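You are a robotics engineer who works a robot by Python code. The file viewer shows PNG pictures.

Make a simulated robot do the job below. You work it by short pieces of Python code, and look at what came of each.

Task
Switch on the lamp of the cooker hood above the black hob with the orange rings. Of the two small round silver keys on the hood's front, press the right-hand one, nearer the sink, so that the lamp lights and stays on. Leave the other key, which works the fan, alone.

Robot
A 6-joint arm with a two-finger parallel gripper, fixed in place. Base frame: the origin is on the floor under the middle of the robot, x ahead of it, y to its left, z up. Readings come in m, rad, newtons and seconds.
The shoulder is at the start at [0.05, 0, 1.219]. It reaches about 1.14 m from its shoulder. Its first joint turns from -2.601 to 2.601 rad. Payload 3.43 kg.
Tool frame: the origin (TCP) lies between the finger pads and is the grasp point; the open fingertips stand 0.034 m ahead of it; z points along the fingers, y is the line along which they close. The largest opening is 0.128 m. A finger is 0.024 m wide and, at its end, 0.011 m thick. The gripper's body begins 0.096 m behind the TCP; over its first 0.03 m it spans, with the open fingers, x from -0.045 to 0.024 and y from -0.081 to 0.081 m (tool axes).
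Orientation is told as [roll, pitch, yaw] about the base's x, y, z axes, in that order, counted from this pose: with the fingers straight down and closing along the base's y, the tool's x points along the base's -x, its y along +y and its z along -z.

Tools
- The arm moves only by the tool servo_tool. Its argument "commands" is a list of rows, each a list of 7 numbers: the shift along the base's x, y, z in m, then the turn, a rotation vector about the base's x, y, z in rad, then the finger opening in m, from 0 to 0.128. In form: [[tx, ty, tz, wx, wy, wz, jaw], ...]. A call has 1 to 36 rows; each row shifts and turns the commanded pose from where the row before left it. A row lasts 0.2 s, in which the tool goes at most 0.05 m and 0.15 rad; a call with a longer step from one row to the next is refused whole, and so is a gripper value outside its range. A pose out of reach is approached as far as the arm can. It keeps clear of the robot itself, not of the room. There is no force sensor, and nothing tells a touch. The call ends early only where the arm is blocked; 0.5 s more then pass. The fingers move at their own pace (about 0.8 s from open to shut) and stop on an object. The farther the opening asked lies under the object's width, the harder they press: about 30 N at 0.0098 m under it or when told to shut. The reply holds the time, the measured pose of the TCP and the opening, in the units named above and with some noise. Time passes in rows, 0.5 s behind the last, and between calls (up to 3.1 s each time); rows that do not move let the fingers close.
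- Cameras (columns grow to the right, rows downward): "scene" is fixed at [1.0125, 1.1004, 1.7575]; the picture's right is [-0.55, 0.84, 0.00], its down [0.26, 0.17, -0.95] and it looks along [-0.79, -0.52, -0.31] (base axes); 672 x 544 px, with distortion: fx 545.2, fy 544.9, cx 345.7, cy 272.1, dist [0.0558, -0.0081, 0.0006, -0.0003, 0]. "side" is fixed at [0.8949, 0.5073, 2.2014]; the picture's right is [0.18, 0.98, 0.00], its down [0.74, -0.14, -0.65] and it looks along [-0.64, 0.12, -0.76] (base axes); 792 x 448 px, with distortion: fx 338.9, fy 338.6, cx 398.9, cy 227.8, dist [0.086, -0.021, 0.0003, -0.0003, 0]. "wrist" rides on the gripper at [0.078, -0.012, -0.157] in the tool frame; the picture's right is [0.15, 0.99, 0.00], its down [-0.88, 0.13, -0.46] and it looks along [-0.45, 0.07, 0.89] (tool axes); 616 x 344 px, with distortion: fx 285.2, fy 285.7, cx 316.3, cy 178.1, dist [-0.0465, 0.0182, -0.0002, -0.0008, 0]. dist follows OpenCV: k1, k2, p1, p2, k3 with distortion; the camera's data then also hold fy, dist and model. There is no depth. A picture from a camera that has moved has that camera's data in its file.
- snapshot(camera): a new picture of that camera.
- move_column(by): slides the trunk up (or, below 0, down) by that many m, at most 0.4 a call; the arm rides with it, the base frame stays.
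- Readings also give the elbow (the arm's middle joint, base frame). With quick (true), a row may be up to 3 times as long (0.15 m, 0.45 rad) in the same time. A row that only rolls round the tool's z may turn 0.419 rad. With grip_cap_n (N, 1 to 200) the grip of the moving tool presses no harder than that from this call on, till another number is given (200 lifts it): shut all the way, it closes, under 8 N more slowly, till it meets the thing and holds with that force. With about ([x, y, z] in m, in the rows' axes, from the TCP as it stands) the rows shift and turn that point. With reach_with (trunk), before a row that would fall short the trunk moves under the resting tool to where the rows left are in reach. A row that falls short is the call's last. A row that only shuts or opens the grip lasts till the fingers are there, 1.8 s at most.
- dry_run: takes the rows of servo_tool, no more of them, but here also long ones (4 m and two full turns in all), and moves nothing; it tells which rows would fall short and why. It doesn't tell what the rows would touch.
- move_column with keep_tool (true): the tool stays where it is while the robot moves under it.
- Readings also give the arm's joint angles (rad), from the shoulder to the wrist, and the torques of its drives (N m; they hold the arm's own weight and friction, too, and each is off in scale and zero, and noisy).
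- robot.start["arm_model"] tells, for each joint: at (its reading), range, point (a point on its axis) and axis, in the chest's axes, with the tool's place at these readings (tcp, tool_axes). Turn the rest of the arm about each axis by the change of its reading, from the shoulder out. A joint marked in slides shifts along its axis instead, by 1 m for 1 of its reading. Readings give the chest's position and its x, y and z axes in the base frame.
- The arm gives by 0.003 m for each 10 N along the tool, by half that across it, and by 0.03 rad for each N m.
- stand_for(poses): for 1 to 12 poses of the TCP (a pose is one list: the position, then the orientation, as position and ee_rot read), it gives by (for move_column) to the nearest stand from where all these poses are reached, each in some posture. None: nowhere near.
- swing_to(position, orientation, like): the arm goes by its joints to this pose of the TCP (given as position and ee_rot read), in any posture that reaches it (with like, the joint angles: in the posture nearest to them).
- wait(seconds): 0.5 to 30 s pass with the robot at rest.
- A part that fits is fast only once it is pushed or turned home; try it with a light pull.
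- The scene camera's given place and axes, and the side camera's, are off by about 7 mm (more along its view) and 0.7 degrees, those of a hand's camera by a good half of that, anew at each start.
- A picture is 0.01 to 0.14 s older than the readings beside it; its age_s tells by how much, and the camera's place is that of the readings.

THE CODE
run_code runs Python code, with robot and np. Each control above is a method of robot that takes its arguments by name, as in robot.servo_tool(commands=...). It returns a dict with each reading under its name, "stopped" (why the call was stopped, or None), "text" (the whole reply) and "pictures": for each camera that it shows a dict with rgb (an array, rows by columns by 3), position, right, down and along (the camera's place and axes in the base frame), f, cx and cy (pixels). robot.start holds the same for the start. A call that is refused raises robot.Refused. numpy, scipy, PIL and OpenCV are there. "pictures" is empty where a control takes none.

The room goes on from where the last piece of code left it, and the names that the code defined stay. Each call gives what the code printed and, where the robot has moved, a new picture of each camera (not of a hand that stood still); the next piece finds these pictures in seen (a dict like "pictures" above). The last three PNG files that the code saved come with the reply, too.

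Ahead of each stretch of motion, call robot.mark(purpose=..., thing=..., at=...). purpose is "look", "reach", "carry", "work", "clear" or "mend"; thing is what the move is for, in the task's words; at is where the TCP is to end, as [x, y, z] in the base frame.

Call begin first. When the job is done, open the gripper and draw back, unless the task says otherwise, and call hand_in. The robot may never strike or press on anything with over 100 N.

Request:
begin()

```text
The code runs in /workdir/runs/start0.
t: 0.0
position: [0.5869, 0.3257, 1.1143]
ee_rot: [-0.002, 0.0, -0.002]
gripper_width: 0.1281
joint angles: [-0.545, 1.792, 0.0, 0.124, 0.0, -1.792, 0.545]
joint torques: [-0.05, 18.2, 0.28, 5.48, -0.08, -0.11, -0.05]
elbow: [0.501, 0.2712, 1.3385]
trunk travel left (down, up): [-0.694, 0.016]
chest position: [0.0006, 0.0003, 1.2186]
chest axes: [[1.0, 0.0, 0.0001], [0.0, 1.0, 0.0], [-0.0001, 0.0, 1.0]]
at 0 s; pictures: scene, wrist, side
```

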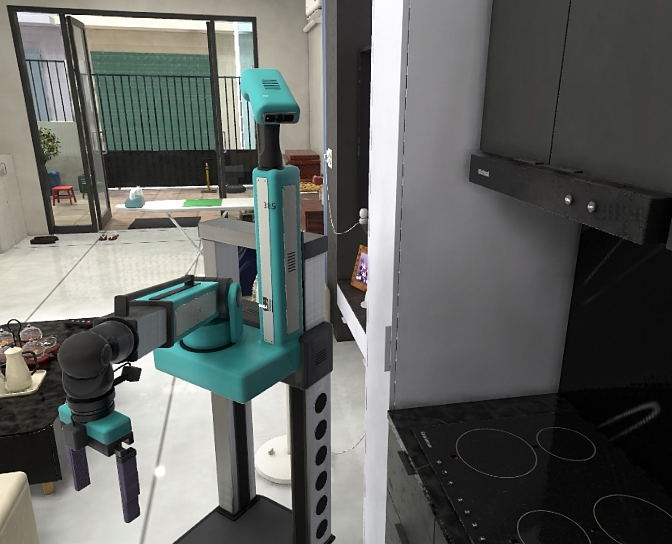

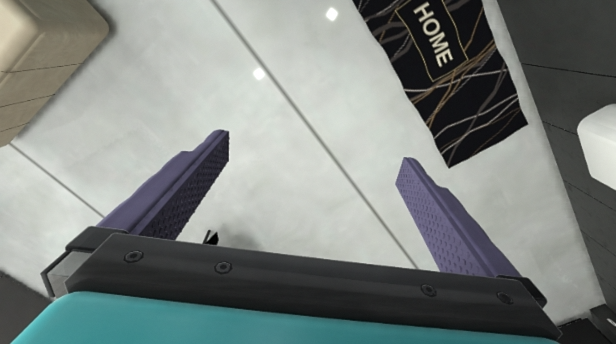

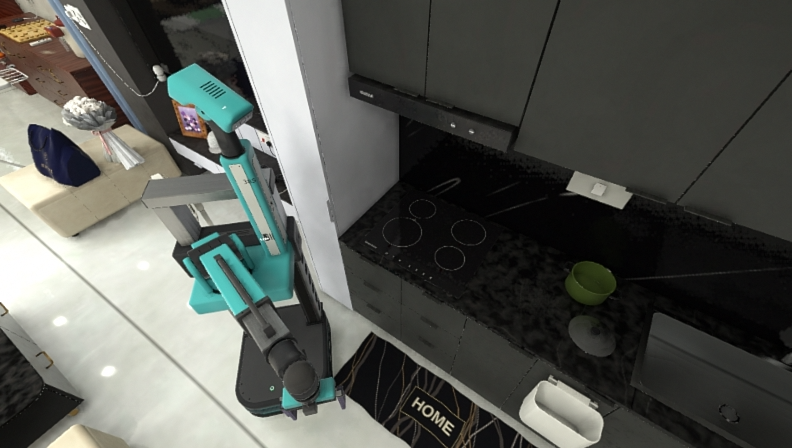

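```python
import cv2, json
from PIL import Image
S=robot.start
print(S.keys())
print({k:v for k,v in S.items() if k not in('pictures','text')})
for c,p in S['pictures'].items():
    print(c,{k:v for k,v in p.items() if k!='rgb'})
def crop(img,x0,y0,x1,y1,s,name,gain=1):
    a=np.clip(img[y0:y1,x0:x1].astype(float)*gain,0,255).astype(np.uint8)
    Image.fromarray(cv2.resize(a,None,fx=s,fy=s,interpolation=cv2.INTER_CUBIC)).save(name)
crop(S['pictures']['scene']['rgb'],460,130,672,270,5,'a.png',1.6)
crop(S['pictures']['side']['rgb'],335,60,535,180,5,'b.png',1.6)
```

```text
dict_keys(['stopped', 'text', 't', 'position', 'ee_rot', 'gripper_width', 'joint angles', 'joint torques', 'elbow', 'trunk travel left (down, up)', 'chest position', 'chest axes', 'pictures', 'arm_model'])
{'stopped': None, 't': 0.0, 'position': [0.5869, 0.3257, 1.1143], 'ee_rot': [-0.002, 0.0, -0.002], 'gripper_width': 0.1281, 'joint angles': [-0.545, 1.792, 0.0, 0.124, 0.0, -1.792, 0.545], 'joint torques': [-0.05, 18.2, 0.28, 5.48, -0.08, -0.11, -0.05], 'elbow': [0.501, 0.2712, 1.3385], 'trunk travel left (down, up)': [-0.694, 0.016], 'chest position': [0.0006, 0.0003, 1.2186], 'chest axes': [[1.0, 0.0, 0.0001], [0.0, 1.0, 0.0], [-0.0001, 0.0, 1.0]], 'arm_model': {'at': [-0.54402, 1.79263, 0.0, 0.12339, 0.0, -1.79263, 0.54402], 'range': [[-2.56563, 2.56563], [0.66323, 2.40855], [0.0, 0.0], [0.0, 0.38397], [-2.86234, 2.86234], [-2.00713, 2.00713], [-3.00197, 3.00197]], 'point': [[0.0501, 0.0, -0.1299], [0.0501, -0.0001, 0.0001], [0.384, 0.2019, 0.0881], [0.5037, 0.2743, 0.1197], [0.5037, 0.2743, 0.1197], [0.5872, 0.3248, 0.1417], [0.5872, 0.3248, 0.0767]], 'axis': [[-0.0001, 0.0, -1.0], [0.5175, -0.8557, -0.0001], [0.0, 0.0, 0.0], [0.8347, 0.5048, 0.22], [0.8347, 0.5048, 0.22], [0.5175, -0.8557, 0.0],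 [-0.0001, 0.0, -1.0]], 'slides': [False, False, False, True, False, False, False], 'tcp': [0.5872, 0.3248, -0.1043], 'tool_axes': [[-1.0, 0.0, 0.0001], [0.0, 1.0, 0.0], [-0.0001, 0.0, -1.0]]}}
scene {'position': array([1.0125, 1.1004, 1.7575]), 'right': array([-0.5482,  0.8363,  0.    ]), 'down': array([ 0.2599,  0.1704, -0.9505]), 'along': array([-0.7949, -0.5211, -0.3108]), 'f': 545.2, 'cx': 345.7, 'cy': 272.1, 'fy': 544.9, 'dist': array([ 0.0558, -0.0081,  0.0006, -0.0003,  0.    ]), 'model': 'radial', 'age_s': 0.041}
wrist {'position': array([0.5094, 0.3139, 1.272 ]), 'right': array([-1.460e-01,  9.893e-01,  6.000e-04]), 'down': array([0.8808, 0.1297, 0.4554]), 'along': array([ 0.4504,  0.067 , -0.8903]), 'f': 285.2, 'cx': 316.3, 'cy': 178.1, 'fy': 285.7, 'dist': array([-0.0465,  0.0182, -0.0002, -0.0008,  0.    ]), 'model': 'radial', 'age_s': 0.015}
side {'position': array([0.8949, 0.5073, 2.2014]), 'right': array([0.1814, 0.9834, 0.    ]), 'down': array([ 0.7441, -0.1373, -0.6538]), 'along': array([-0.6429,  0.1186, -0.7567]), 'f': 338.9, 'cx': 398.9, 'cy': 227.8, 'fy': 338.6, 'dist': array([ 0.086 , -0.021 ,  0.0003, -0.0003,  0.    ]), 'model': 'radial', 'age_s': 0.036}
at 0 s; pictures: a.png, b.png
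```

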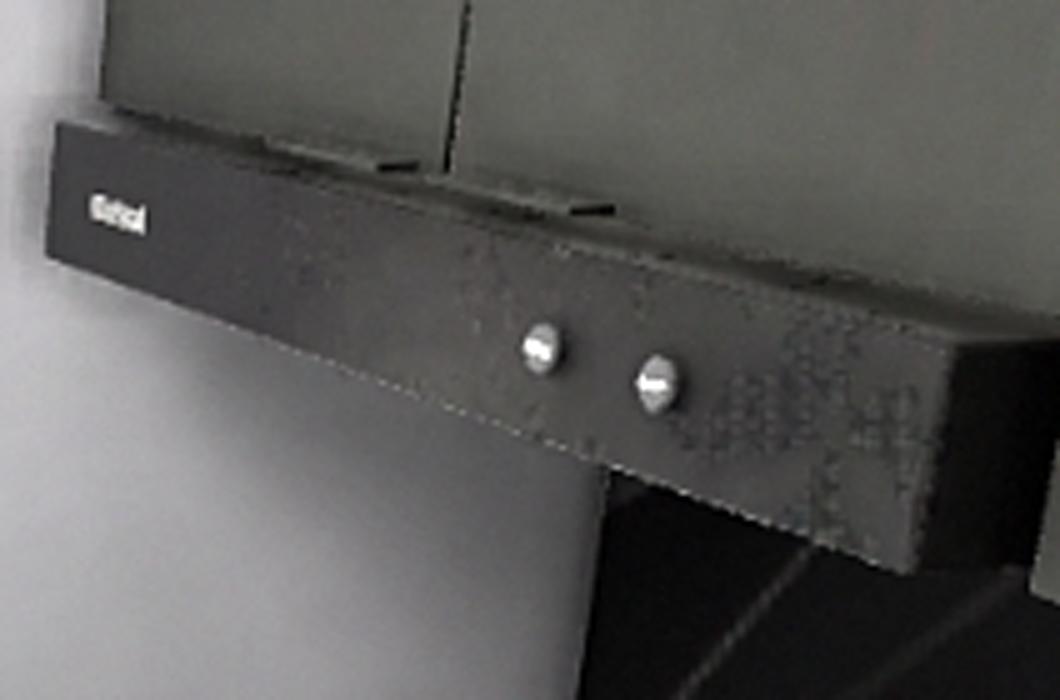

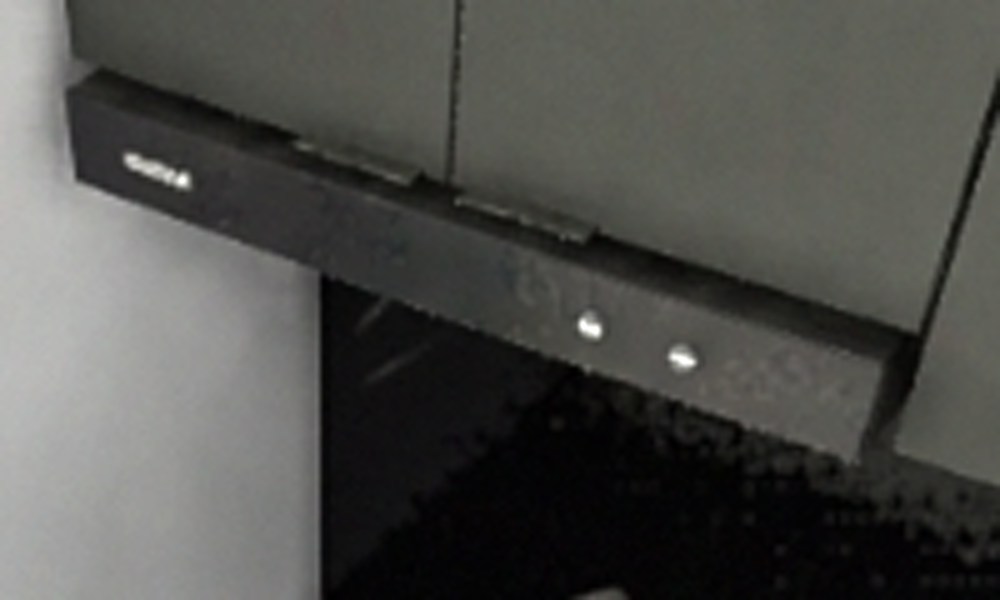

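```python
def ray(p,u,v):
    K=np.array([[p['f'],0,p['cx']],[0,p['fy'],p['cy']],[0,0,1]])
    n=cv2.undistortPoints(np.array([[[u,v]]],float),K,np.array(p['dist']))[0,0]
    d=n[0]*np.array(p['right'])+n[1]*np.array(p['down'])+np.array(p['along'])
    return np.array(p['position']),d/np.linalg.norm(d)
def tri(rs):
    A=np.zeros((3,3));b=np.zeros(3)
    for o,d in rs:
        M=np.eye(3)-np.outer(d,d);A+=M;b+=M@o
    x=np.linalg.solve(A,b)
    return x,[np.linalg.norm((np.eye(3)-np.outer(d,d))@(x-o)) for o,d in rs]
def proj(p,X):
    K=np.array([[p['f'],0,p['cx']],[0,p['fy'],p['cy']],[0,0,1]])
    R=np.array([p['right'],p['down'],p['along']])
    c=(np.atleast_2d(X)-p['position'])@R.T
    return cv2.projectPoints(c,np.zeros(3),np.zeros(3),K,np.array(p['dist']))[0][:,0]
sc=S['pictures']['scene'];sd=S['pictures']['side']
def A(u,v):return (460+(u+.5)/5-.5,130+(v+.5)/5-.5)
def B(u,v):return (335+(u+.5)/5-.5,60+(v+.5)/5-.5)
pts={'keyL':(A(541,348),B(590,325)),'keyR':(A(657,383),B(682,358)),'TL':(A(57,123),B(66,92)),'BL':(A(46,256),B(77,180)),'TR':(A(952,345),B(886,362)),'BR':(A(912,573),B(857,463)),'logo':(A(118,214),B(158,171))}
P={}
for k,(a,b) in pts.items():
    x,e=tri([ray(sc,*a),ray(sd,*b)]);P[k]=x;print(k,x.round(4),np.round(e,4))
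for k,(a,b) in {'hobring1':((496,453),(402,232)),'hobring2':((566,443),(422,209)),'counter corner':((388,411),(339,238))}.items():
    x,e=tri([ray(sc,*a),ray(sd,*b)]);P[k]=x;print(k,x.round(4),np.round(e,4))
Image.fromarray(cv2.resize(sd['rgb'],None,fx=2,fy=2,interpolation=cv2.INTER_CUBIC)).save('b.png')
Image.fromarray(cv2.resize(sc['rgb'],None,fx=2,fy=2,interpolation=cv2.INTER_CUBIC)).save('a.png')
```

```text
keyL [-0.0837  0.879   1.5576] [0.0093 0.0093]
keyR [-0.035   0.9283  1.5572] [0.0095 0.0095]
TL [-0.4065  0.558   1.5938] [0.0128 0.0128]
BL [-0.407   0.5577  1.5239] [0.012 0.012]
TR [0.0502 1.0237 1.5945] [0.0075 0.0075]
BR [0.0524 1.0235 1.5218] [0.0085 0.0085]
logo [-0.3458  0.6171  1.5577] [0.0119 0.0119]
hobring1 [-0.2542  0.742   0.8266] [0.0124 0.0124]
hobring2 [-0.4003  0.8864  0.8287] [0.0141 0.0141]
counter corner [-0.2636  0.4084  0.835 ] [0.0092 0.0092]
at 0 s; pictures: b.png, a.png
```

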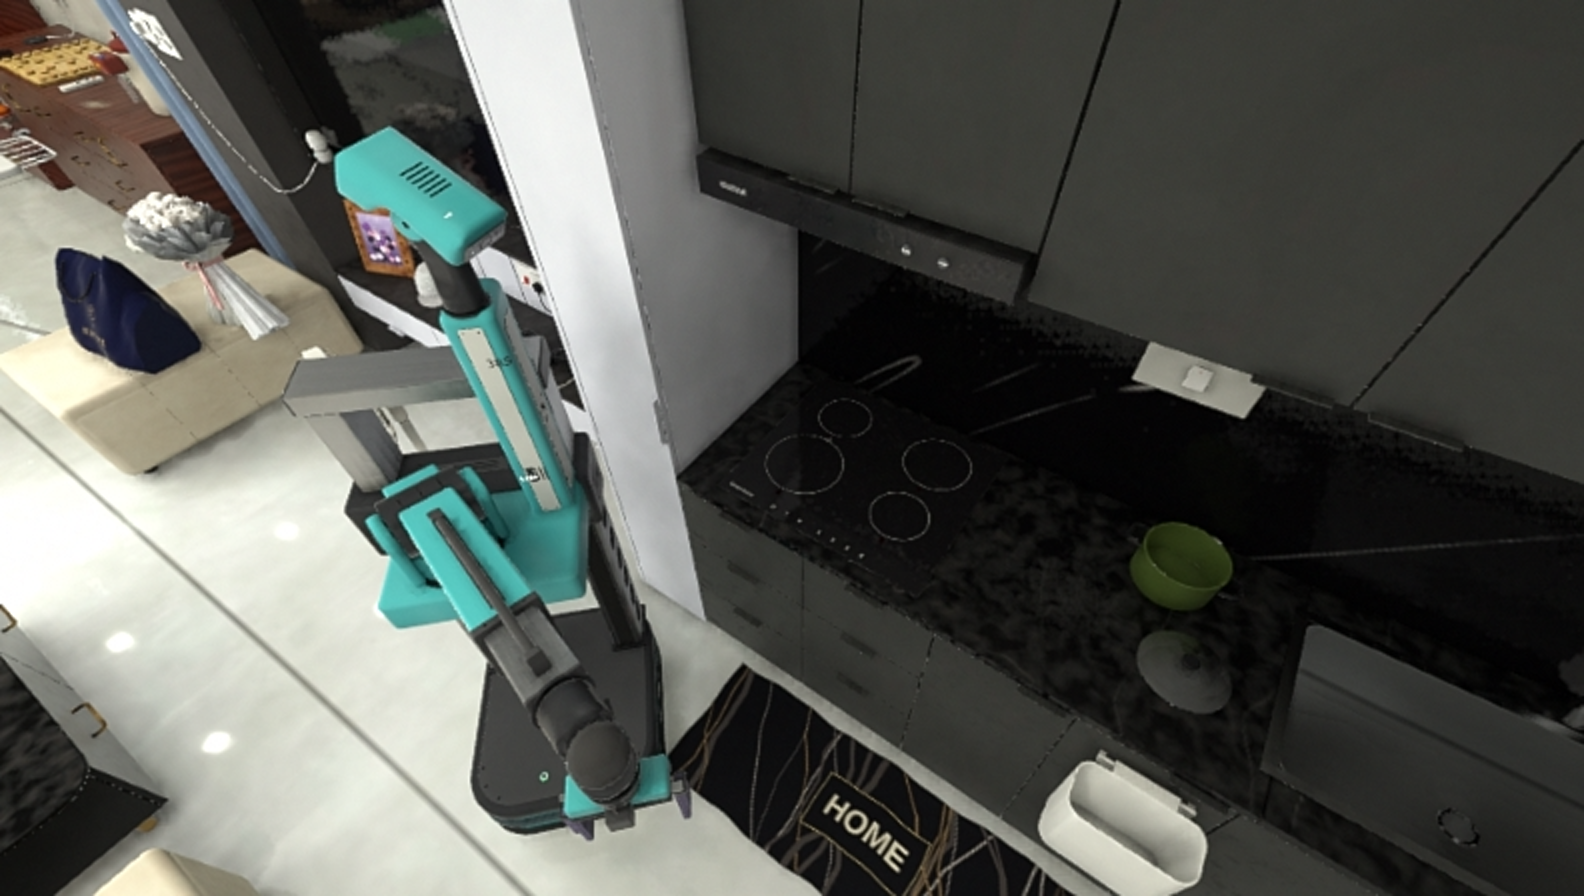

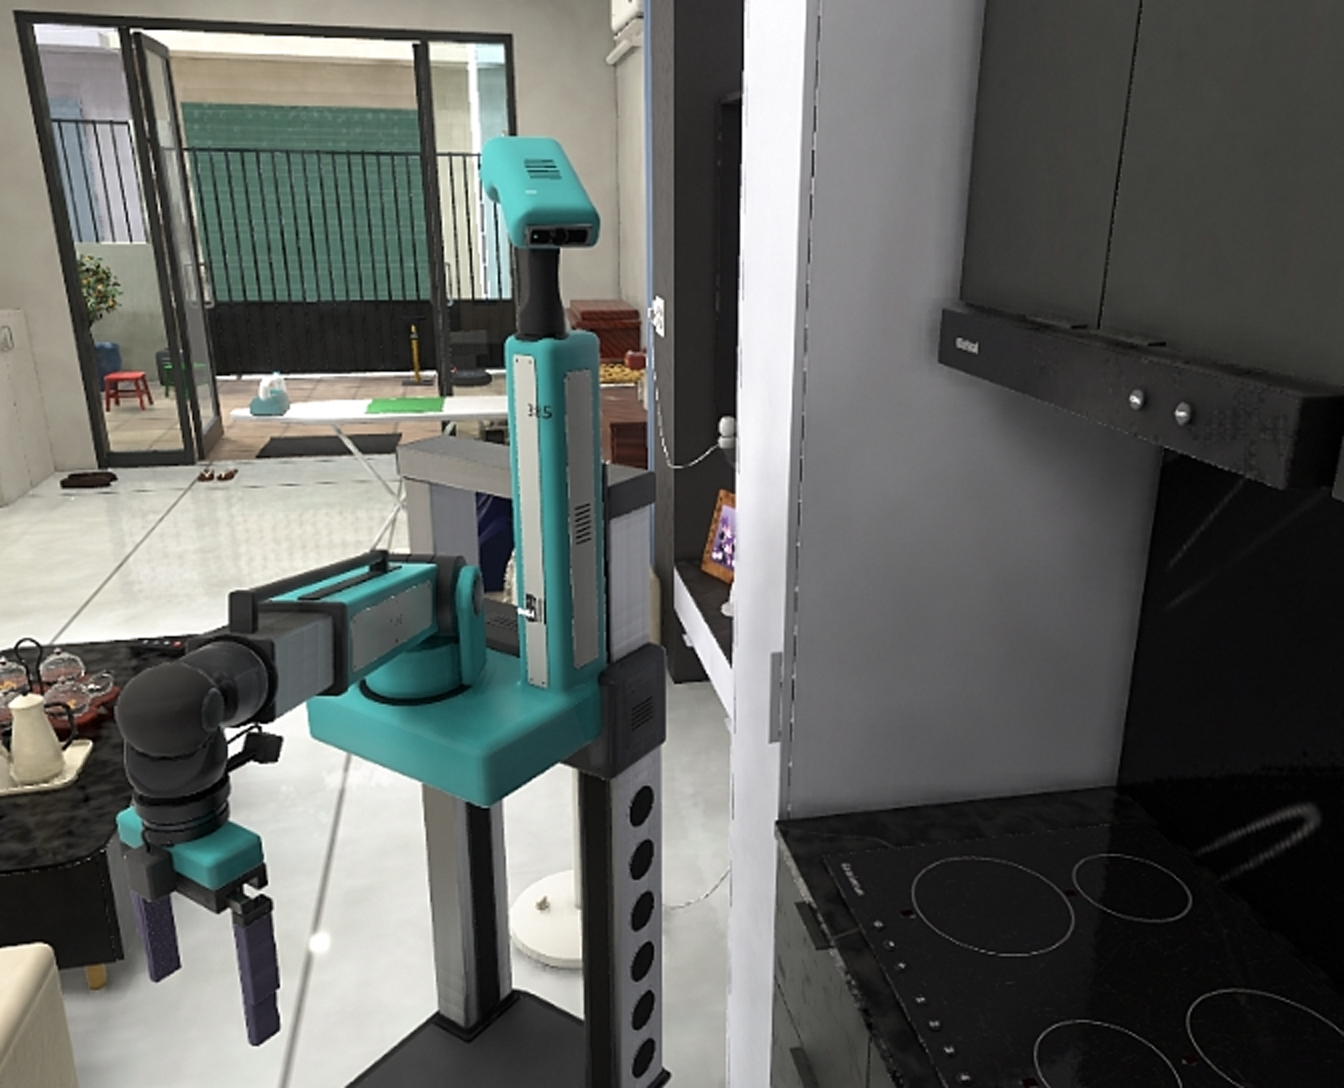

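```python
from scipy.spatial.transform import Rotation as Ro, Slerp
R00=np.diag([-1.,1,-1])
def Rof(r): return Ro.from_euler('xyz',r['ee_rot']).as_matrix()@R00
t=(P['TR']+P['BR']-P['TL']-P['BL']);t[2]=0;t/=np.linalg.norm(t)
d=np.array([-t[1],t[0],0]);print(t,d)
xt=np.array([0,0,-1.]);Rg=np.column_stack([xt,np.cross(d,xt),d])
key=P['keyR'].copy()
p0=np.array(S['position']);R0=Rof(S)
pg=key-d*(0.034+0.13)
sh=np.array([0.0507,0,1.2187])
def ease(N,r=0.25):
    u=(np.arange(N)+.5)/N
    v=np.minimum(1,np.minimum(u,1-u)/r); v=np.sin(v*np.pi/2)
    return np.r_[0,np.cumsum(v)/v.sum()]
def mkrows(ps,Rs,jaw):
    return [list(ps[i+1]-ps[i])+list(Ro.from_matrix(Rs[i+1]@Rs[i].T).as_rotvec())+[jaw] for i in range(len(ps)-1)]
N=24
s=ease(N)
sl=Slerp([0,1],Ro.from_matrix([R0,Rg]))
Rs=sl(np.clip(s,0,1)).as_matrix()
ps=[p0+(pg-p0)*k for k in s]
for p,R in zip(ps,Rs):
    w=p-0.246*R[:,2];a=w-sh;L=np.linalg.norm(a);a/=L
    print(p.round(3),R[:,2].round(2),'L',round(L,3),'az',round(np.degrees(np.arctan2(a[1],a[0]))),'el',round(np.degrees(np.arcsin(a[2]))),'bend',round(np.degrees(np.arccos(a@R[:,2]))),'tip gap',round((key-(p+0.034*R[:,2]))@d,3))
rows=mkrows(ps,Rs,0.0)
print(np.linalg.norm(np.array(rows)[:,:3],axis=1).max(),np.linalg.norm(np.array(rows)[:,3:6],axis=1).max())
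print(robot.dry_run(commands=rows+[list(d*0.145)+[0,0,0,0]])['text'])
```

```text
[0.70116458 0.71299946 0.        ] [-0.71299946  0.70116458  0.        ]
[0.587 0.326 1.114] [-0. -0. -1.] L 0.643 az 31 el 13 bend 103 tip gap 0.866
[0.584 0.329 1.117] [ 0.    0.01 -1.  ] L 0.64 az 32 el 13 bend 103 tip gap 0.861
[0.574 0.338 1.126] [ 0.02  0.04 -1.  ] L 0.632 az 32 el 14 bend 102 tip gap 0.847
[0.558 0.354 1.14 ] [ 0.04  0.1  -0.99] L 0.62 az 33 el 15 bend 101 tip gap 0.824
[0.538 0.373 1.157] [ 0.06  0.17 -0.98] L 0.605 az 35 el 17 bend 99 tip gap 0.795
[0.514 0.396 1.178] [ 0.07  0.26 -0.96] L 0.59 az 37 el 19 bend 97 tip gap 0.76
[0.489 0.421 1.201] [ 0.08  0.35 -0.93] L 0.576 az 39 el 22 bend 95 tip gap 0.723
[0.463 0.446 1.223] [ 0.08  0.44 -0.89] L 0.565 az 41 el 23 bend 92 tip gap 0.685
[0.437 0.47  1.246] [ 0.06  0.53 -0.85] L 0.556 az 43 el 25 bend 90 tip gap 0.647
[0.411 0.495 1.268] [ 0.04  0.6  -0.8 ] L 0.55 az 45 el 26 bend 87 tip gap 0.609
[0.386 0.52  1.291] [ 0.01  0.68 -0.74] L 0.547 az 47 el 28 bend 84 tip gap 0.571
[0.36  0.545 1.313] [-0.02  0.74 -0.67] L 0.547 az 49 el 28 bend 81 tip gap 0.532
[0.334 0.57  1.336] [-0.07  0.79 -0.61] L 0.549 az 51 el 29 bend 78 tip gap 0.494
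[0.309 0.594 1.358] [-0.12  0.84 -0.54] L 0.555 az 53 el 29 bend 75 tip gap 0.456
[0.283 0.619 1.381] [-0.18  0.87 -0.47] L 0.564 az 56 el 29 bend 72 tip gap 0.419
[0.257 0.644 1.403] [-0.24  0.89 -0.39] L 0.576 az 58 el 29 bend 69 tip gap 0.381
[0.232 0.669 1.426] [-0.31  0.89 -0.32] L 0.592 az 60 el 29 bend 67 tip gap 0.343
[0.206 0.694 1.448] [-0.38  0.89 -0.26] L 0.611 az 62 el 29 bend 66 tip gap 0.306
[0.18  0.718 1.471] [-0.45  0.87 -0.19] L 0.634 az 65 el 28 bend 64 tip gap 0.269
[0.155 0.743 1.493] [-0.52  0.84 -0.13] L 0.66 az 67 el 28 bend 64 tip gap 0.233
[0.131 0.766 1.514] [-0.59  0.81 -0.08] L 0.687 az 68 el 27 bend 64 tip gap 0.199
[0.111 0.785 1.532] [-0.64  0.77 -0.05] L 0.713 az 70 el 27 bend 65 tip gap 0.17
[0.095 0.801 1.546] [-0.68  0.73 -0.02] L 0.735 az 71 el 27 bend 66 tip gap 0.148
[0.085 0.81  1.554] [-0.7   0.71 -0.  ] L 0.749 az 72 el 27 bend 66 tip gap 0.135
[0.082 0.813 1.557] [-0.71  0.7   0.  ] L 0.754 az 72 el 27 bend 66 tip gap 0.13
0.04221687606280992 0.13233934976046646
every row is in reach
at 0 s; pictures: scene, wrist, side
```

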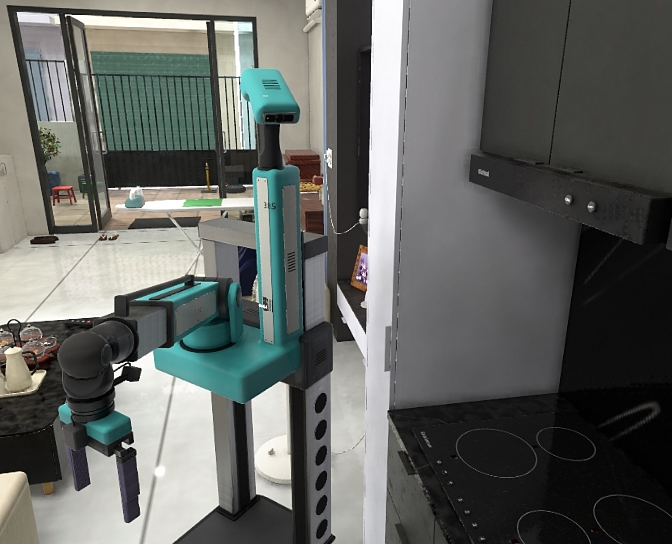

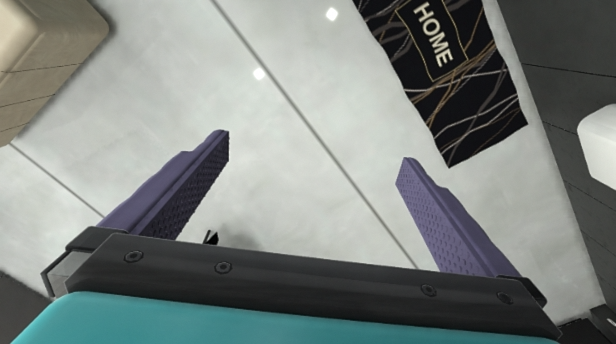

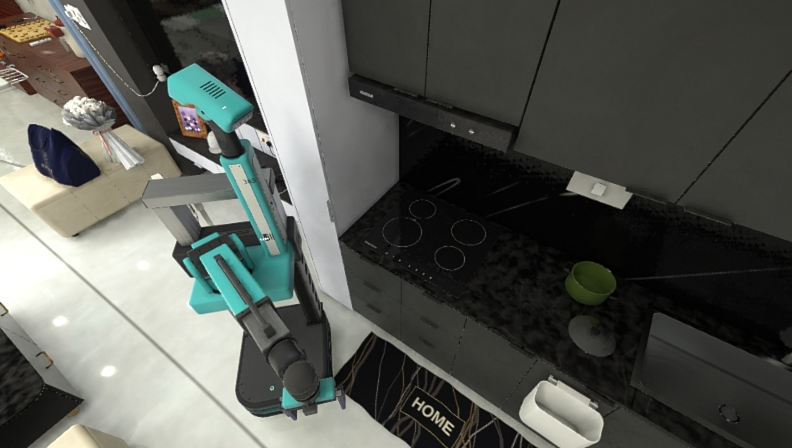

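```python
robot.mark(purpose="reach",thing="right-hand silver key (lamp) on the cooker hood",at=[float(x) for x in pg])
r1=robot.servo_tool(commands=[[float(x) for x in r] for r in rows])
print(r1['text'])
print(pg, Rof(r1).round(3))
```

```text
t: 5.2
position: [0.0816, 0.8125, 1.556]
ee_rot: [-2.567, -1.571, -1.349]
gripper_width: 0.0002
joint angles: [-1.257, 2.035, 0.0, 0.232, 1.351, -1.159, -1.061]
joint torques: [-0.63, 20.06, 0.04, 11.38, 1.13, 0.52, -0.1]
elbow: [0.2282, 0.5571, 1.5142]
joints allow a turn about the tool's z of: [4.014, -1.92]
trunk travel left (down, up): [-0.694, 0.016]
chest position: [0.0005, 0.0003, 1.2187]
chest axes: [[1.0, 0.0, 0.0002], [0.0, 1.0, -0.0001], [-0.0002, 0.0001, 1.0]]
[0.08191801 0.81331727 1.55722957] [[ 0.    -0.699 -0.715]
 [-0.    -0.715  0.699]
 [-1.     0.    -0.   ]]
at 5 s; pictures: scene, wrist, side
```

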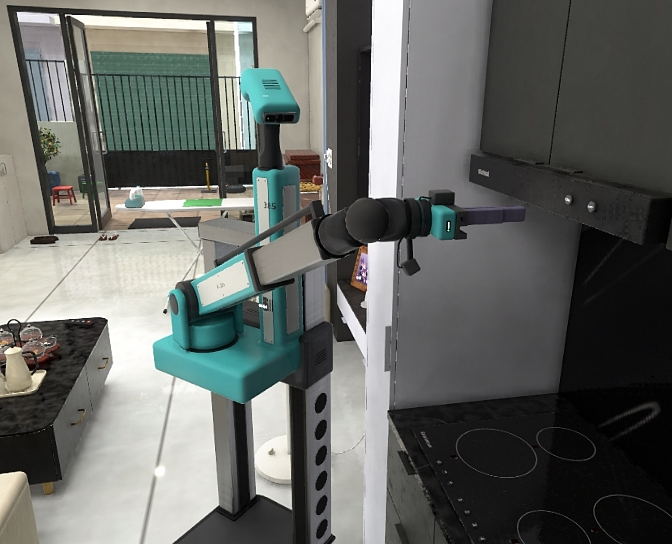

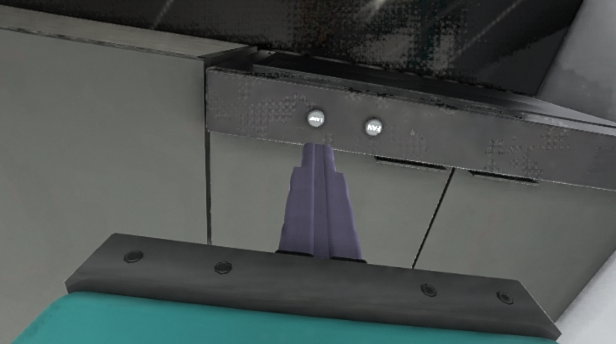

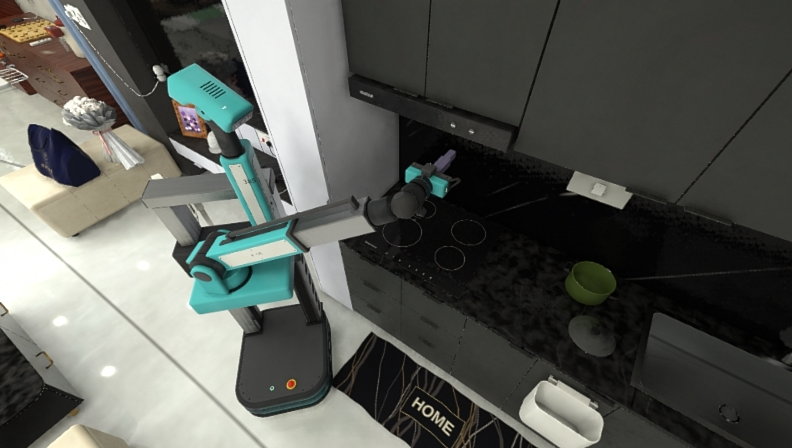

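```python
V1={k:dict(v) for k,v in seen.items()}
def avg(cam,n=6):
    L=[robot.snapshot(camera=cam) for _ in range(n)]
    ps=[l['pictures'][cam] for l in L]
    p=dict(ps[-1]);p['rgb']=np.mean([q['rgb'] for q in ps],0)
    for k in('position','right','down','along'):p[k]=np.mean([q[k] for q in ps],0)
    return p,L
for c in V1: V1[c],L=avg(c)
print(L[-1]['text'])
crop(V1['wrist']['rgb'],270,90,410,190,8,'a.png',1.2)
crop(V1['scene']['rgb'],480,175,620,245,8,'b.png',1.5)
crop(V1['side']['rgb'],415,105,505,185,10,'c.png',1.5)
R1=Rof(r1);p1=np.array(r1['position'])
for c in V1:
    print(c,proj(V1[c],np.array([P['keyR'],P['keyL'],p1+R1@[0,0,.034],p1+R1@[.012,0,.034],p1+R1@[-.012,0,.034]])).round(1).tolist())
```

```text
taken
scene [[586.5, 210.0], [563.7, 202.7], [518.7, 214.0], [518.0, 220.8], [519.4, 207.3]]
wrist [[315.4, 109.7], [374.6, 118.9], [316.3, 151.9], [318.8, 136.2], [313.9, 166.7]]
side [[472.9, 128.8], [454.3, 122.2], [453.8, 149.0], [453.3, 152.2], [454.3, 145.8]]
at 5 s; pictures: a.png, b.png, c.png
```

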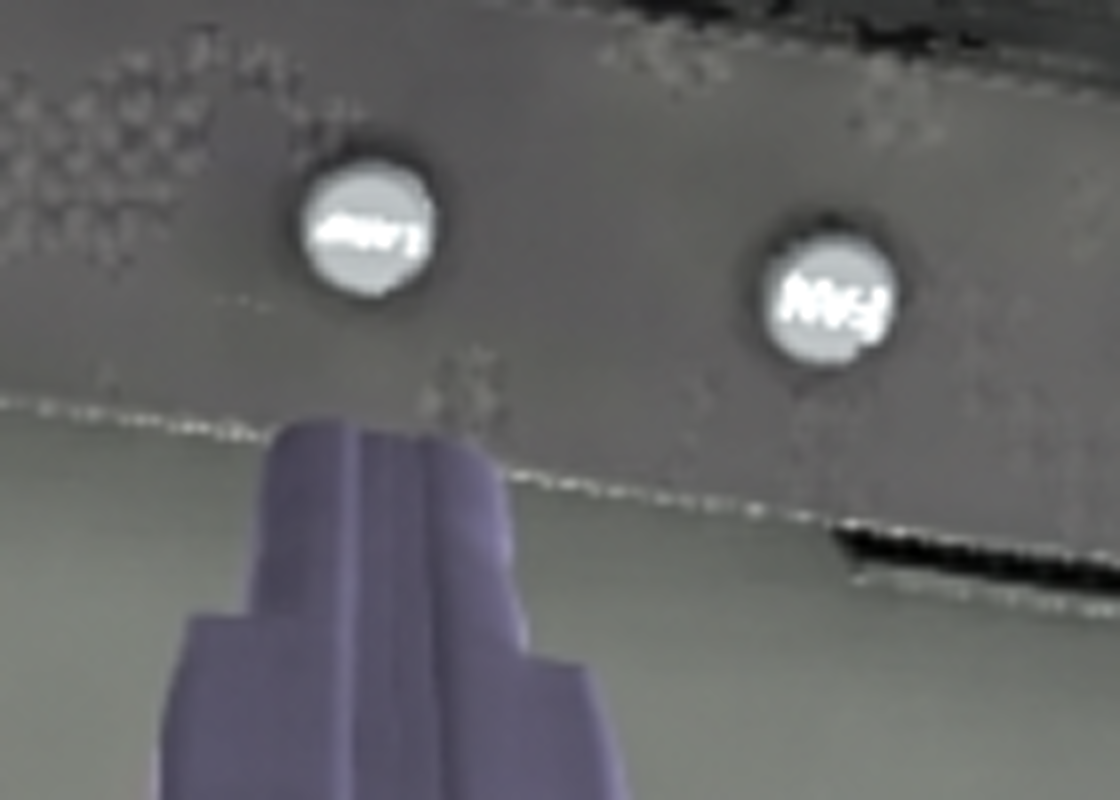

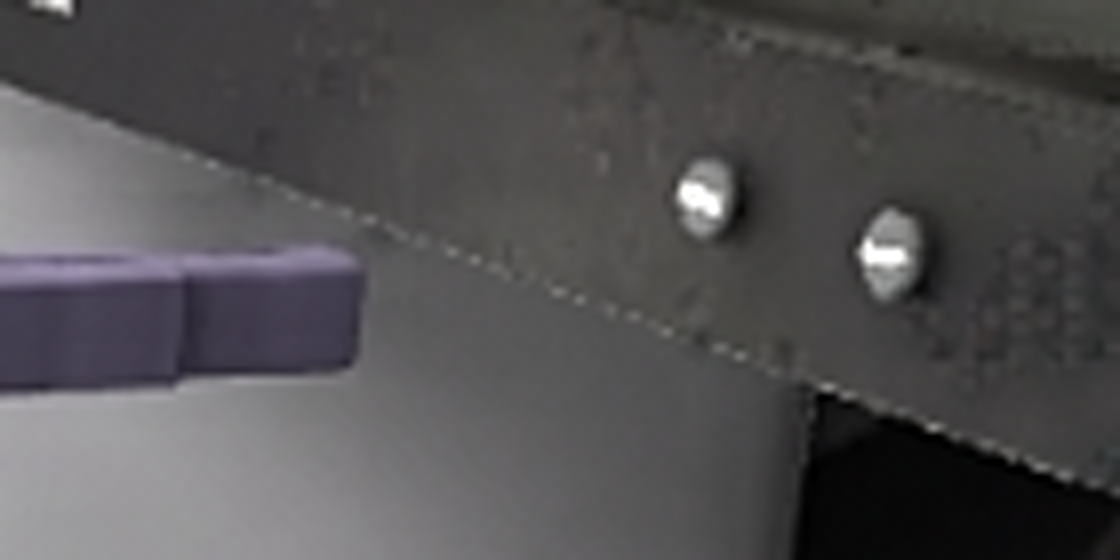

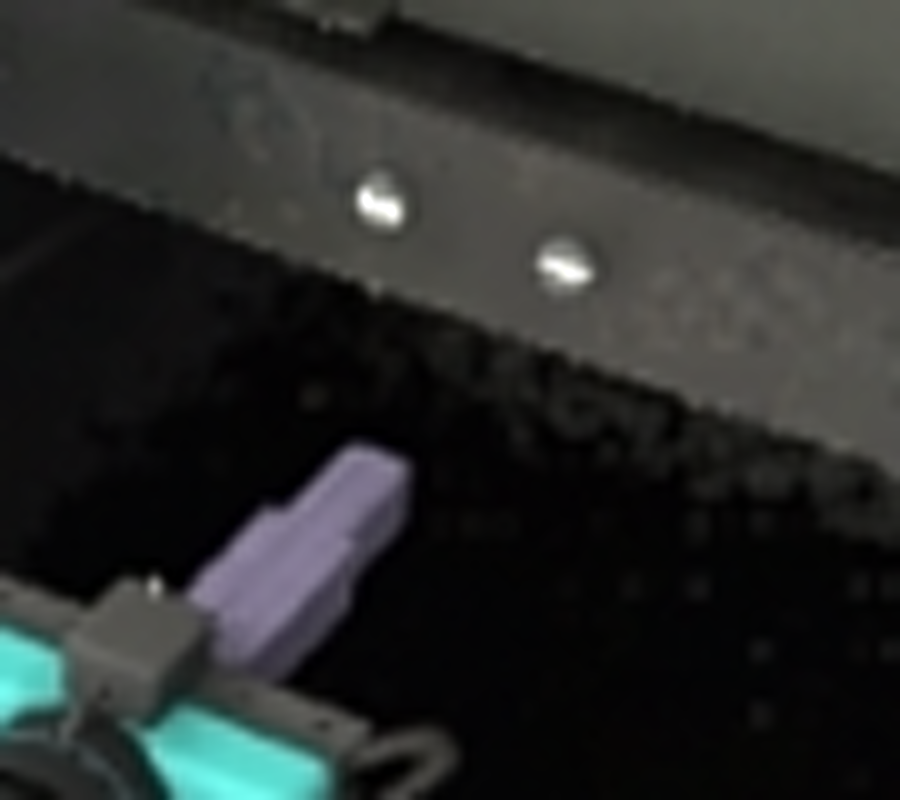

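```python
from scipy.optimize import least_squares
def C(x0,y0,s,u,v):return np.array([x0+(u+.5)/s-.5,y0+(v+.5)/s-.5])
obs=[] # cam name, pic, point (name or xyz), uv, sigma
obs+=[('scene',V1['scene'],'keyR',C(480,175,8,889,255),.4),('scene',V1['scene'],'keyL',C(480,175,8,705,198),.4),
('side',V1['side'],'keyR',C(415,105,10,565,267),.4),('side',V1['side'],'keyL',C(415,105,10,380,204),.4),
('wrist',V1['wrist'],'keyR',C(270,90,8,369,229),.4),('wrist',V1['wrist'],'keyL',C(270,90,8,830,300),.4),
('scene',V1['scene'],p1+R1@[0,0,.034],C(480,175,8,345,307),.6),('side',V1['side'],p1+R1@[0,0,.034],C(415,105,10,380,475),.6),
('wrist',V1['wrist'],p1+R1@[.0105,0,.033],C(270,90,8,385,430),1.5)]
for k in('TL','BL','TR','BR','logo'):
    obs+=[('scene',sc,k,np.array(pts[k][0]),.7),('side',sd,k,np.array(pts[k][1]),.7)]
obs+=[('wrist',V1['wrist'],'BR',np.array([205.5,67.5]),1.2),('wrist',V1['wrist'],'TR',np.array([206.5,130.5]),1.2)]
names=['keyR','keyL','TL','BL','TR','BR','logo'];cams=['scene','side','wrist']
def adj(p,e):
    R=np.array([p['right'],p['down'],p['along']]);q=dict(p)
    q['position']=p['position']+R.T@e[:3]
    q['right'],q['down'],q['along']=Ro.from_rotvec(e[3:]).as_matrix()@R
    return q
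sig={'scene':np.array([.005,.005,.009,.008,.008,.008]),'side':np.array([.005,.005,.009,.008,.008,.008]),'wrist':np.array([.003,.003,.004,.005,.005,.005])}
def res(x):
    E={c:x[6*i:6*i+6] for i,c in enumerate(cams)};X={k:x[18+3*i:21+3*i] for i,k in enumerate(names)}
    r=[E[c]/sig[c] for c in cams]
    for c,p,k,uv,s_ in obs:
        r.append((proj(adj(p,E[c]),X[k] if isinstance(k,str) else k)[0]-uv)/s_)
    r.append([(X['keyR'][2]-X['keyL'][2])/.0005,(X['TL'][2]-X['TR'][2])/.002,(X['BL'][2]-X['BR'][2])/.002])
    return np.concatenate(r)
def fit():
    x0=np.r_[np.zeros(18),np.concatenate([P[k] for k in names])]
    o=least_squares(res,x0,x_scale=.01);cov=np.linalg.inv(o.jac.T@o.jac)
    X={k:o.x[18+3*i:21+3*i] for i,k in enumerate(names)}
    print('cost',o.cost);print(o.x[:18].reshape(3,6).round(4));print(o.fun[18:].round(1))
    for k in names:print(k,X[k].round(4),'tool',(R1.T@(X[k]-p1)).round(4))
    print('sd',np.sqrt(np.diag(R1.T@cov[18:21,18:21]@R1)).round(4))
    return X,o
X,o=fit()
```

```text
cost 3.7085343005520848
[[-0.0004 -0.001   0.0016  0.0039  0.0056  0.0045]
 [ 0.0007 -0.0014 -0.0006 -0.0085 -0.0024 -0.002 ]
 [ 0.0003 -0.0025 -0.0025 -0.0033  0.      0.0019]]
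[-0.3 -0.4 -0.2 -0.   0.1 -0.4  0.5 -0.  -0.1 -0.3  0.1 -0.1  0.4  0.1
 -0.2  0.7  0.2  0.2 -0.2  0.1  0.2 -0.3  0.2  0.3 -0.3  0.2  0.3  0.1
 -0.4  0.4 -0.   0.1 -0.2 -0.5 -0.   0.   0.1 -0.1 -0.2  0.1  0.1  0.3
 -0.1 -0.1  0.4]
keyR [-0.035   0.9265  1.5622] tool [-0.0062  0.      0.1631]
keyL [-0.0821  0.8775  1.5622] tool [-0.0063  0.068   0.1625]
TL [-0.4058  0.5565  1.5985] tool [-0.0425  0.5238  0.1695]
BL [-0.4095  0.5556  1.5271] tool [0.0289 0.5271 0.1714]
TR [0.0495 1.0217 1.5987] tool [-0.0427 -0.1272  0.1692]
BR [0.0496 1.0221 1.5263] tool [ 0.0297 -0.1275  0.1695]
logo [-0.346   0.6156  1.5621] tool [-0.0061  0.4398  0.1679]
sd [0.001  0.0012 0.0017]
at 5 s; pictures: none, as the robot has not moved
```

```python
key=X['keyR'].copy()
p2=key-d*(0.034+0.02)
robot.mark(purpose="reach",thing="right-hand silver key (lamp) on the cooker hood",at=[float(x) for x in p2])
s=ease(6,.4)
D=p2-p1
rows=[[float(x) for x in D*(s[i+1]-s[i])]+[0,0,0,0.0] for i in range(6)]
r2=robot.servo_tool(commands=rows)
print(r2['text'],p2)
V2={}
for c in V1: V2[c],L=avg(c)
crop(V2['wrist']['rgb'],270,90,430,190,7,'a.png',1.2)
crop(V2['scene']['rgb'],530,175,620,235,12,'b.png',1.5)
crop(V2['side']['rgb'],435,105,505,165,12,'c.png',1.5)
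R2=Rof(r2);p2m=np.array(r2['position'])
for i,c in enumerate(cams):
    print(c,proj(adj(V2[c],o.x[6*i:6*i+6]),np.array([X['keyR'],X['keyL'],p2m+R2@[0,0,.034]])).round(1).tolist())
```

```text
t: 7.0
position: [0.0044, 0.8888, 1.5627]
ee_rot: [-3.105, -1.569, -0.813]
gripper_width: 0.0002
joint angles: [-1.391, 2.012, 0.0, 0.284, 1.29, -1.035, -1.052]
joint torques: [-0.25, 21.79, 0.18, 11.43, 1.03, 0.55, -0.04]
elbow: [0.1631, 0.6293, 1.5202]
joints allow a turn about the tool's z of: [4.014, -1.92]
trunk travel left (down, up): [-0.694, 0.016]
chest position: [0.0005, 0.0003, 1.2186]
chest axes: [[1.0, 0.0, 0.0001], [0.0, 1.0, -0.0001], [-0.0001, 0.0001, 1.0]] [0.00352307 0.88867454 1.56220301]
scene [[590.6, 206.3], [567.6, 199.3], [580.3, 206.6]]
side [[471.1, 131.1], [452.7, 124.9], [468.5, 134.0]]
wrist [[316.2, 145.8], [399.4, 158.1], [315.1, 156.4]]
at 7 s; pictures: scene, wrist, side, a.png, b.png, c.png
```

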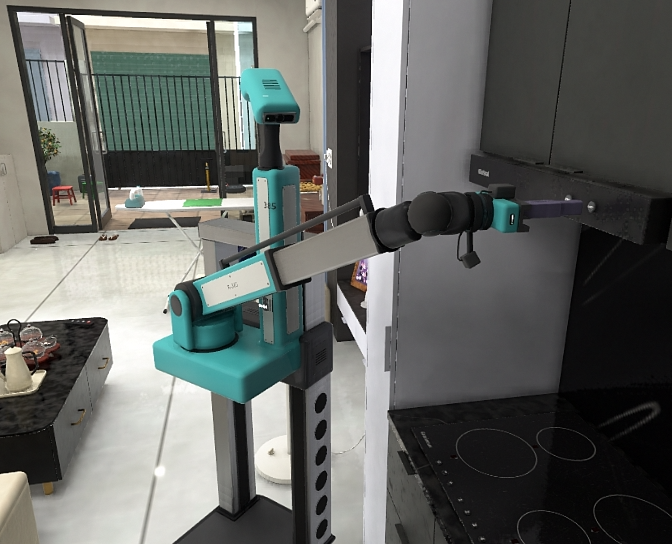

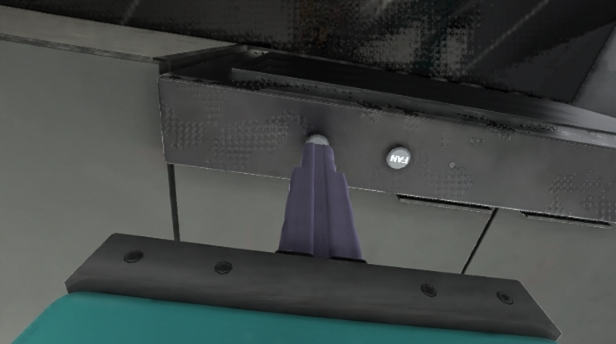

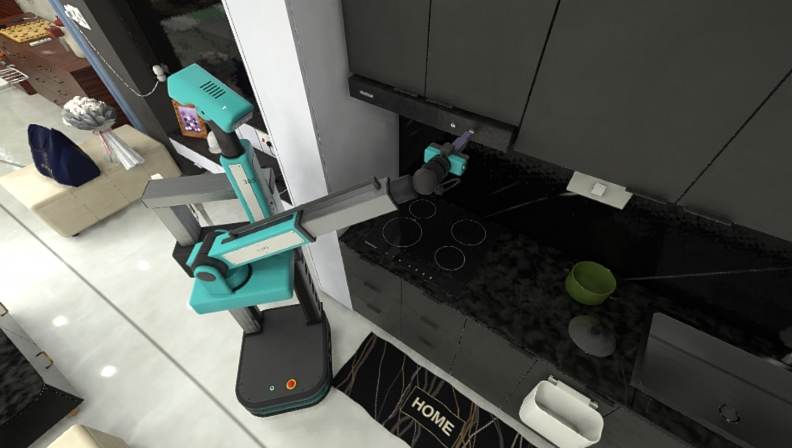

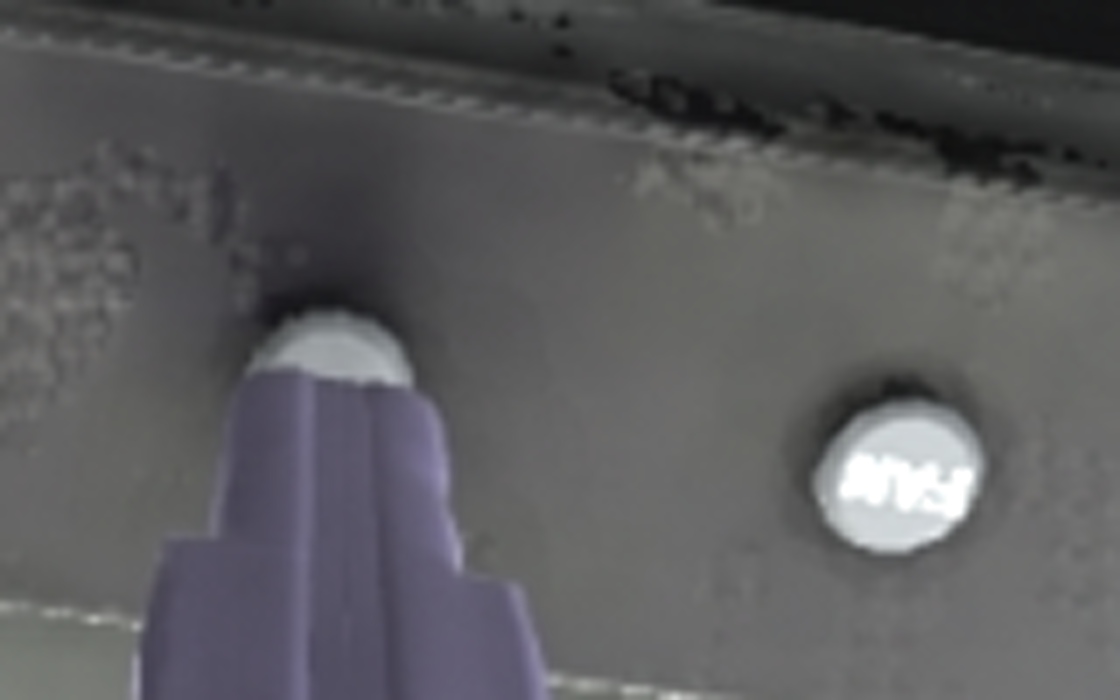

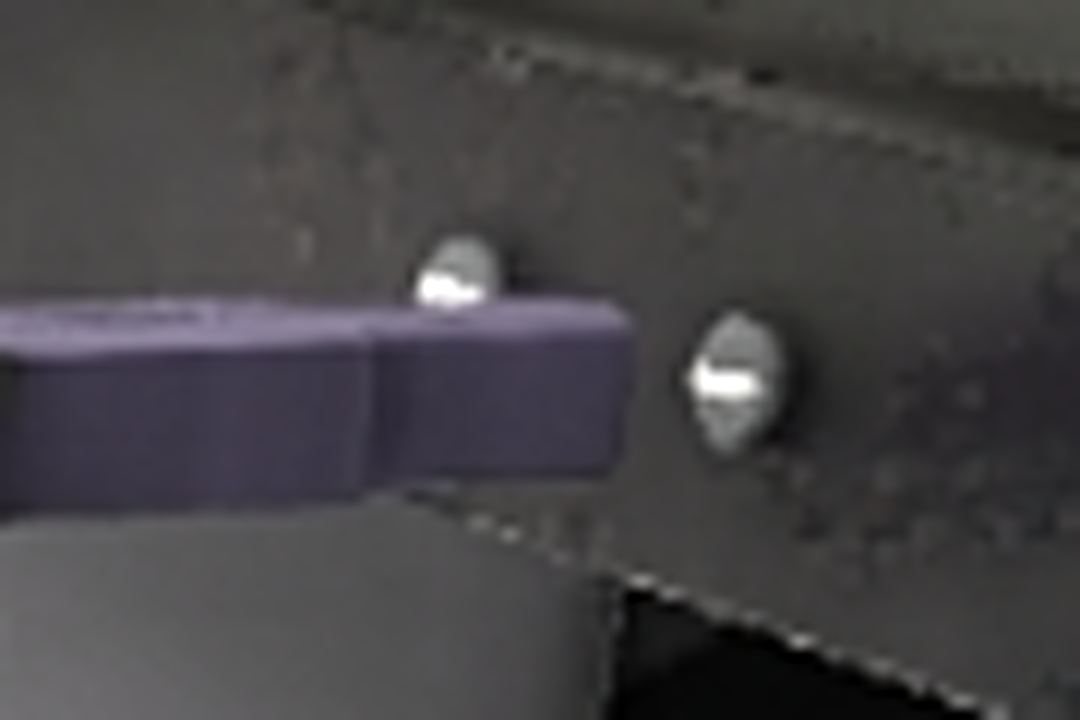

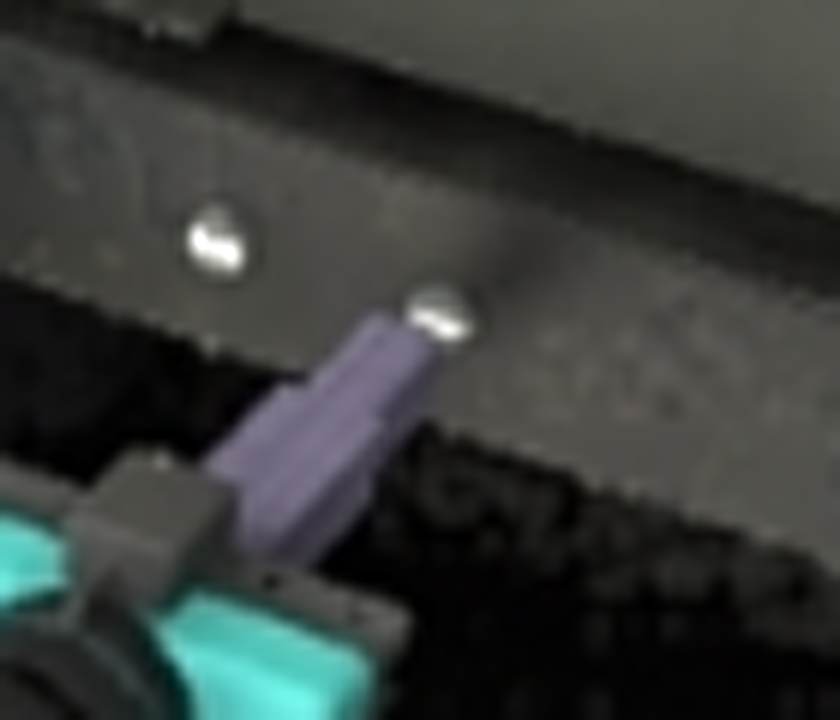

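```python
p3=p2m+d*0.029
robot.mark(purpose="work",thing="right-hand silver key (lamp) on the cooker hood",at=[float(x) for x in p3])
rows=[[float(x) for x in d*k]+[0,0,0,0.0] for k in(.007,.009,.006,.004,.003)]
r3=robot.servo_tool(commands=rows)
print(r3['text'],p3, 'advance',(np.array(r3['position'])-p2m)@d)
pp=r3['pictures']
crop(pp['scene']['rgb'],530,175,620,235,12,'b.png',1.5)
```

```text
t: 8.3
position: [-0.0149, 0.905, 1.5629]
ee_rot: [3.008, -1.568, -0.642]
gripper_width: 0.0002
joint angles: [-1.422, 2.004, 0.0, 0.297, 1.274, -1.007, -1.051]
joint torques: [-5.23, 21.19, -0.51, 17.39, 1.05, 0.81, -0.01]
elbow: [0.1483, 0.6454, 1.5201]
joints allow a turn about the tool's z of: [4.014, -1.92]
trunk travel left (down, up): [-0.694, 0.016]
chest position: [0.0011, -0.001, 1.2192]
chest axes: [[1.0, 0.0, -0.0005], [0.0, 1.0, 0.0006], [0.0005, -0.0006, 1.0]] [-0.01627698  0.90913377  1.5627    ] advance 0.0251197557974242
Traceback (most recent call last):
  File "code8", line 8, in <module>
    crop(pp['scene']['rgb'],530,175,620,235,12,'b.png',1.5)
         ~~^^^^^^^^^
KeyError: 'scene'
at 8 s; pictures: scene, wrist, side
```

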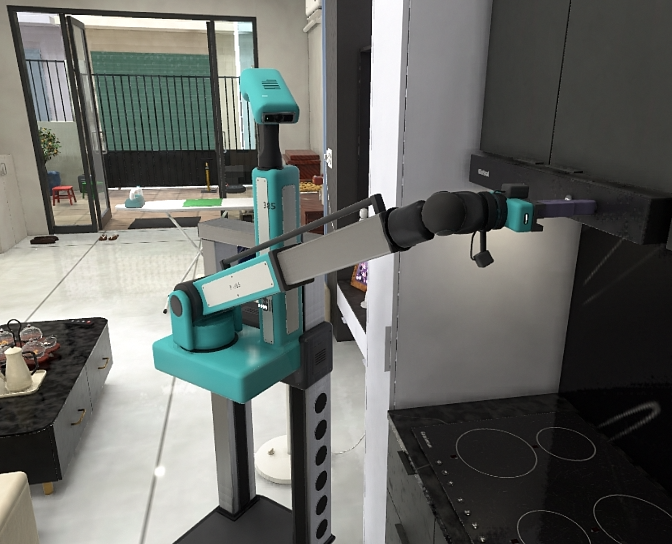

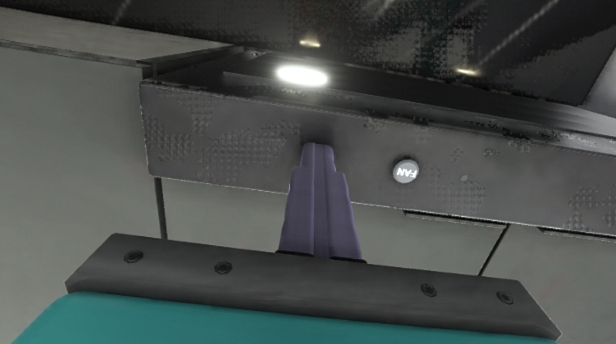

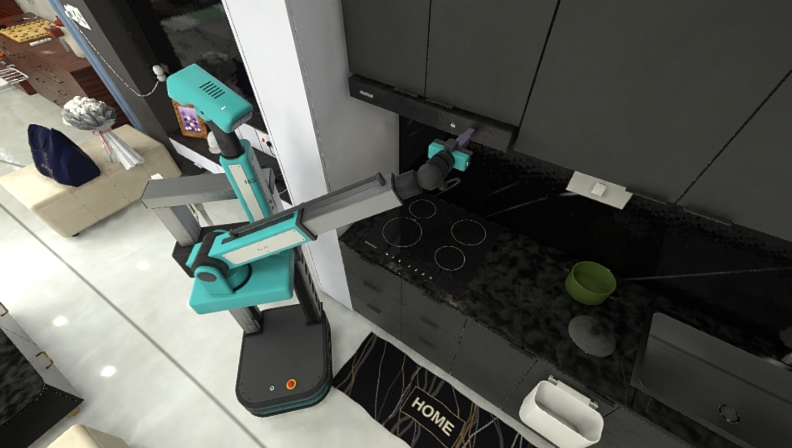

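```python
steps=[.008,.02,.032,.038,.036,.026,.015,.005]
jaws=[0,0,0,.128,.128,.128,.128,.128]
p4=p3-d*sum(steps)
robot.mark(purpose="clear",thing="right-hand silver key (lamp) on the cooker hood",at=[float(x) for x in p4])
r4=robot.servo_tool(commands=[[float(x) for x in -d*k]+[0,0,0,float(j)] for k,j in zip(steps,jaws)])
print(r4['text'])
```

```text
t: 10.5
position: [0.1117, 0.7832, 1.5619]
ee_rot: [-3.08, -1.567, -0.84]
gripper_width: 0.1277
joint angles: [-1.201, 2.054, 0.0, 0.22, 1.375, -1.21, -1.052]
joint torques: [-0.23, 19.84, 0.26, 12.39, 0.99, 0.46, -0.06]
elbow: [0.2545, 0.5264, 1.5151]
joints allow a turn about the tool's z of: [4.014, -1.92]
trunk travel left (down, up): [-0.694, 0.016]
chest position: [0.0002, -0.0005, 1.2186]
chest axes: [[1.0, 0.0, 0.0002], [0.0, 1.0, -0.0001], [-0.0002, 0.0001, 1.0]]
at 11 s; pictures: scene, wrist, side
```

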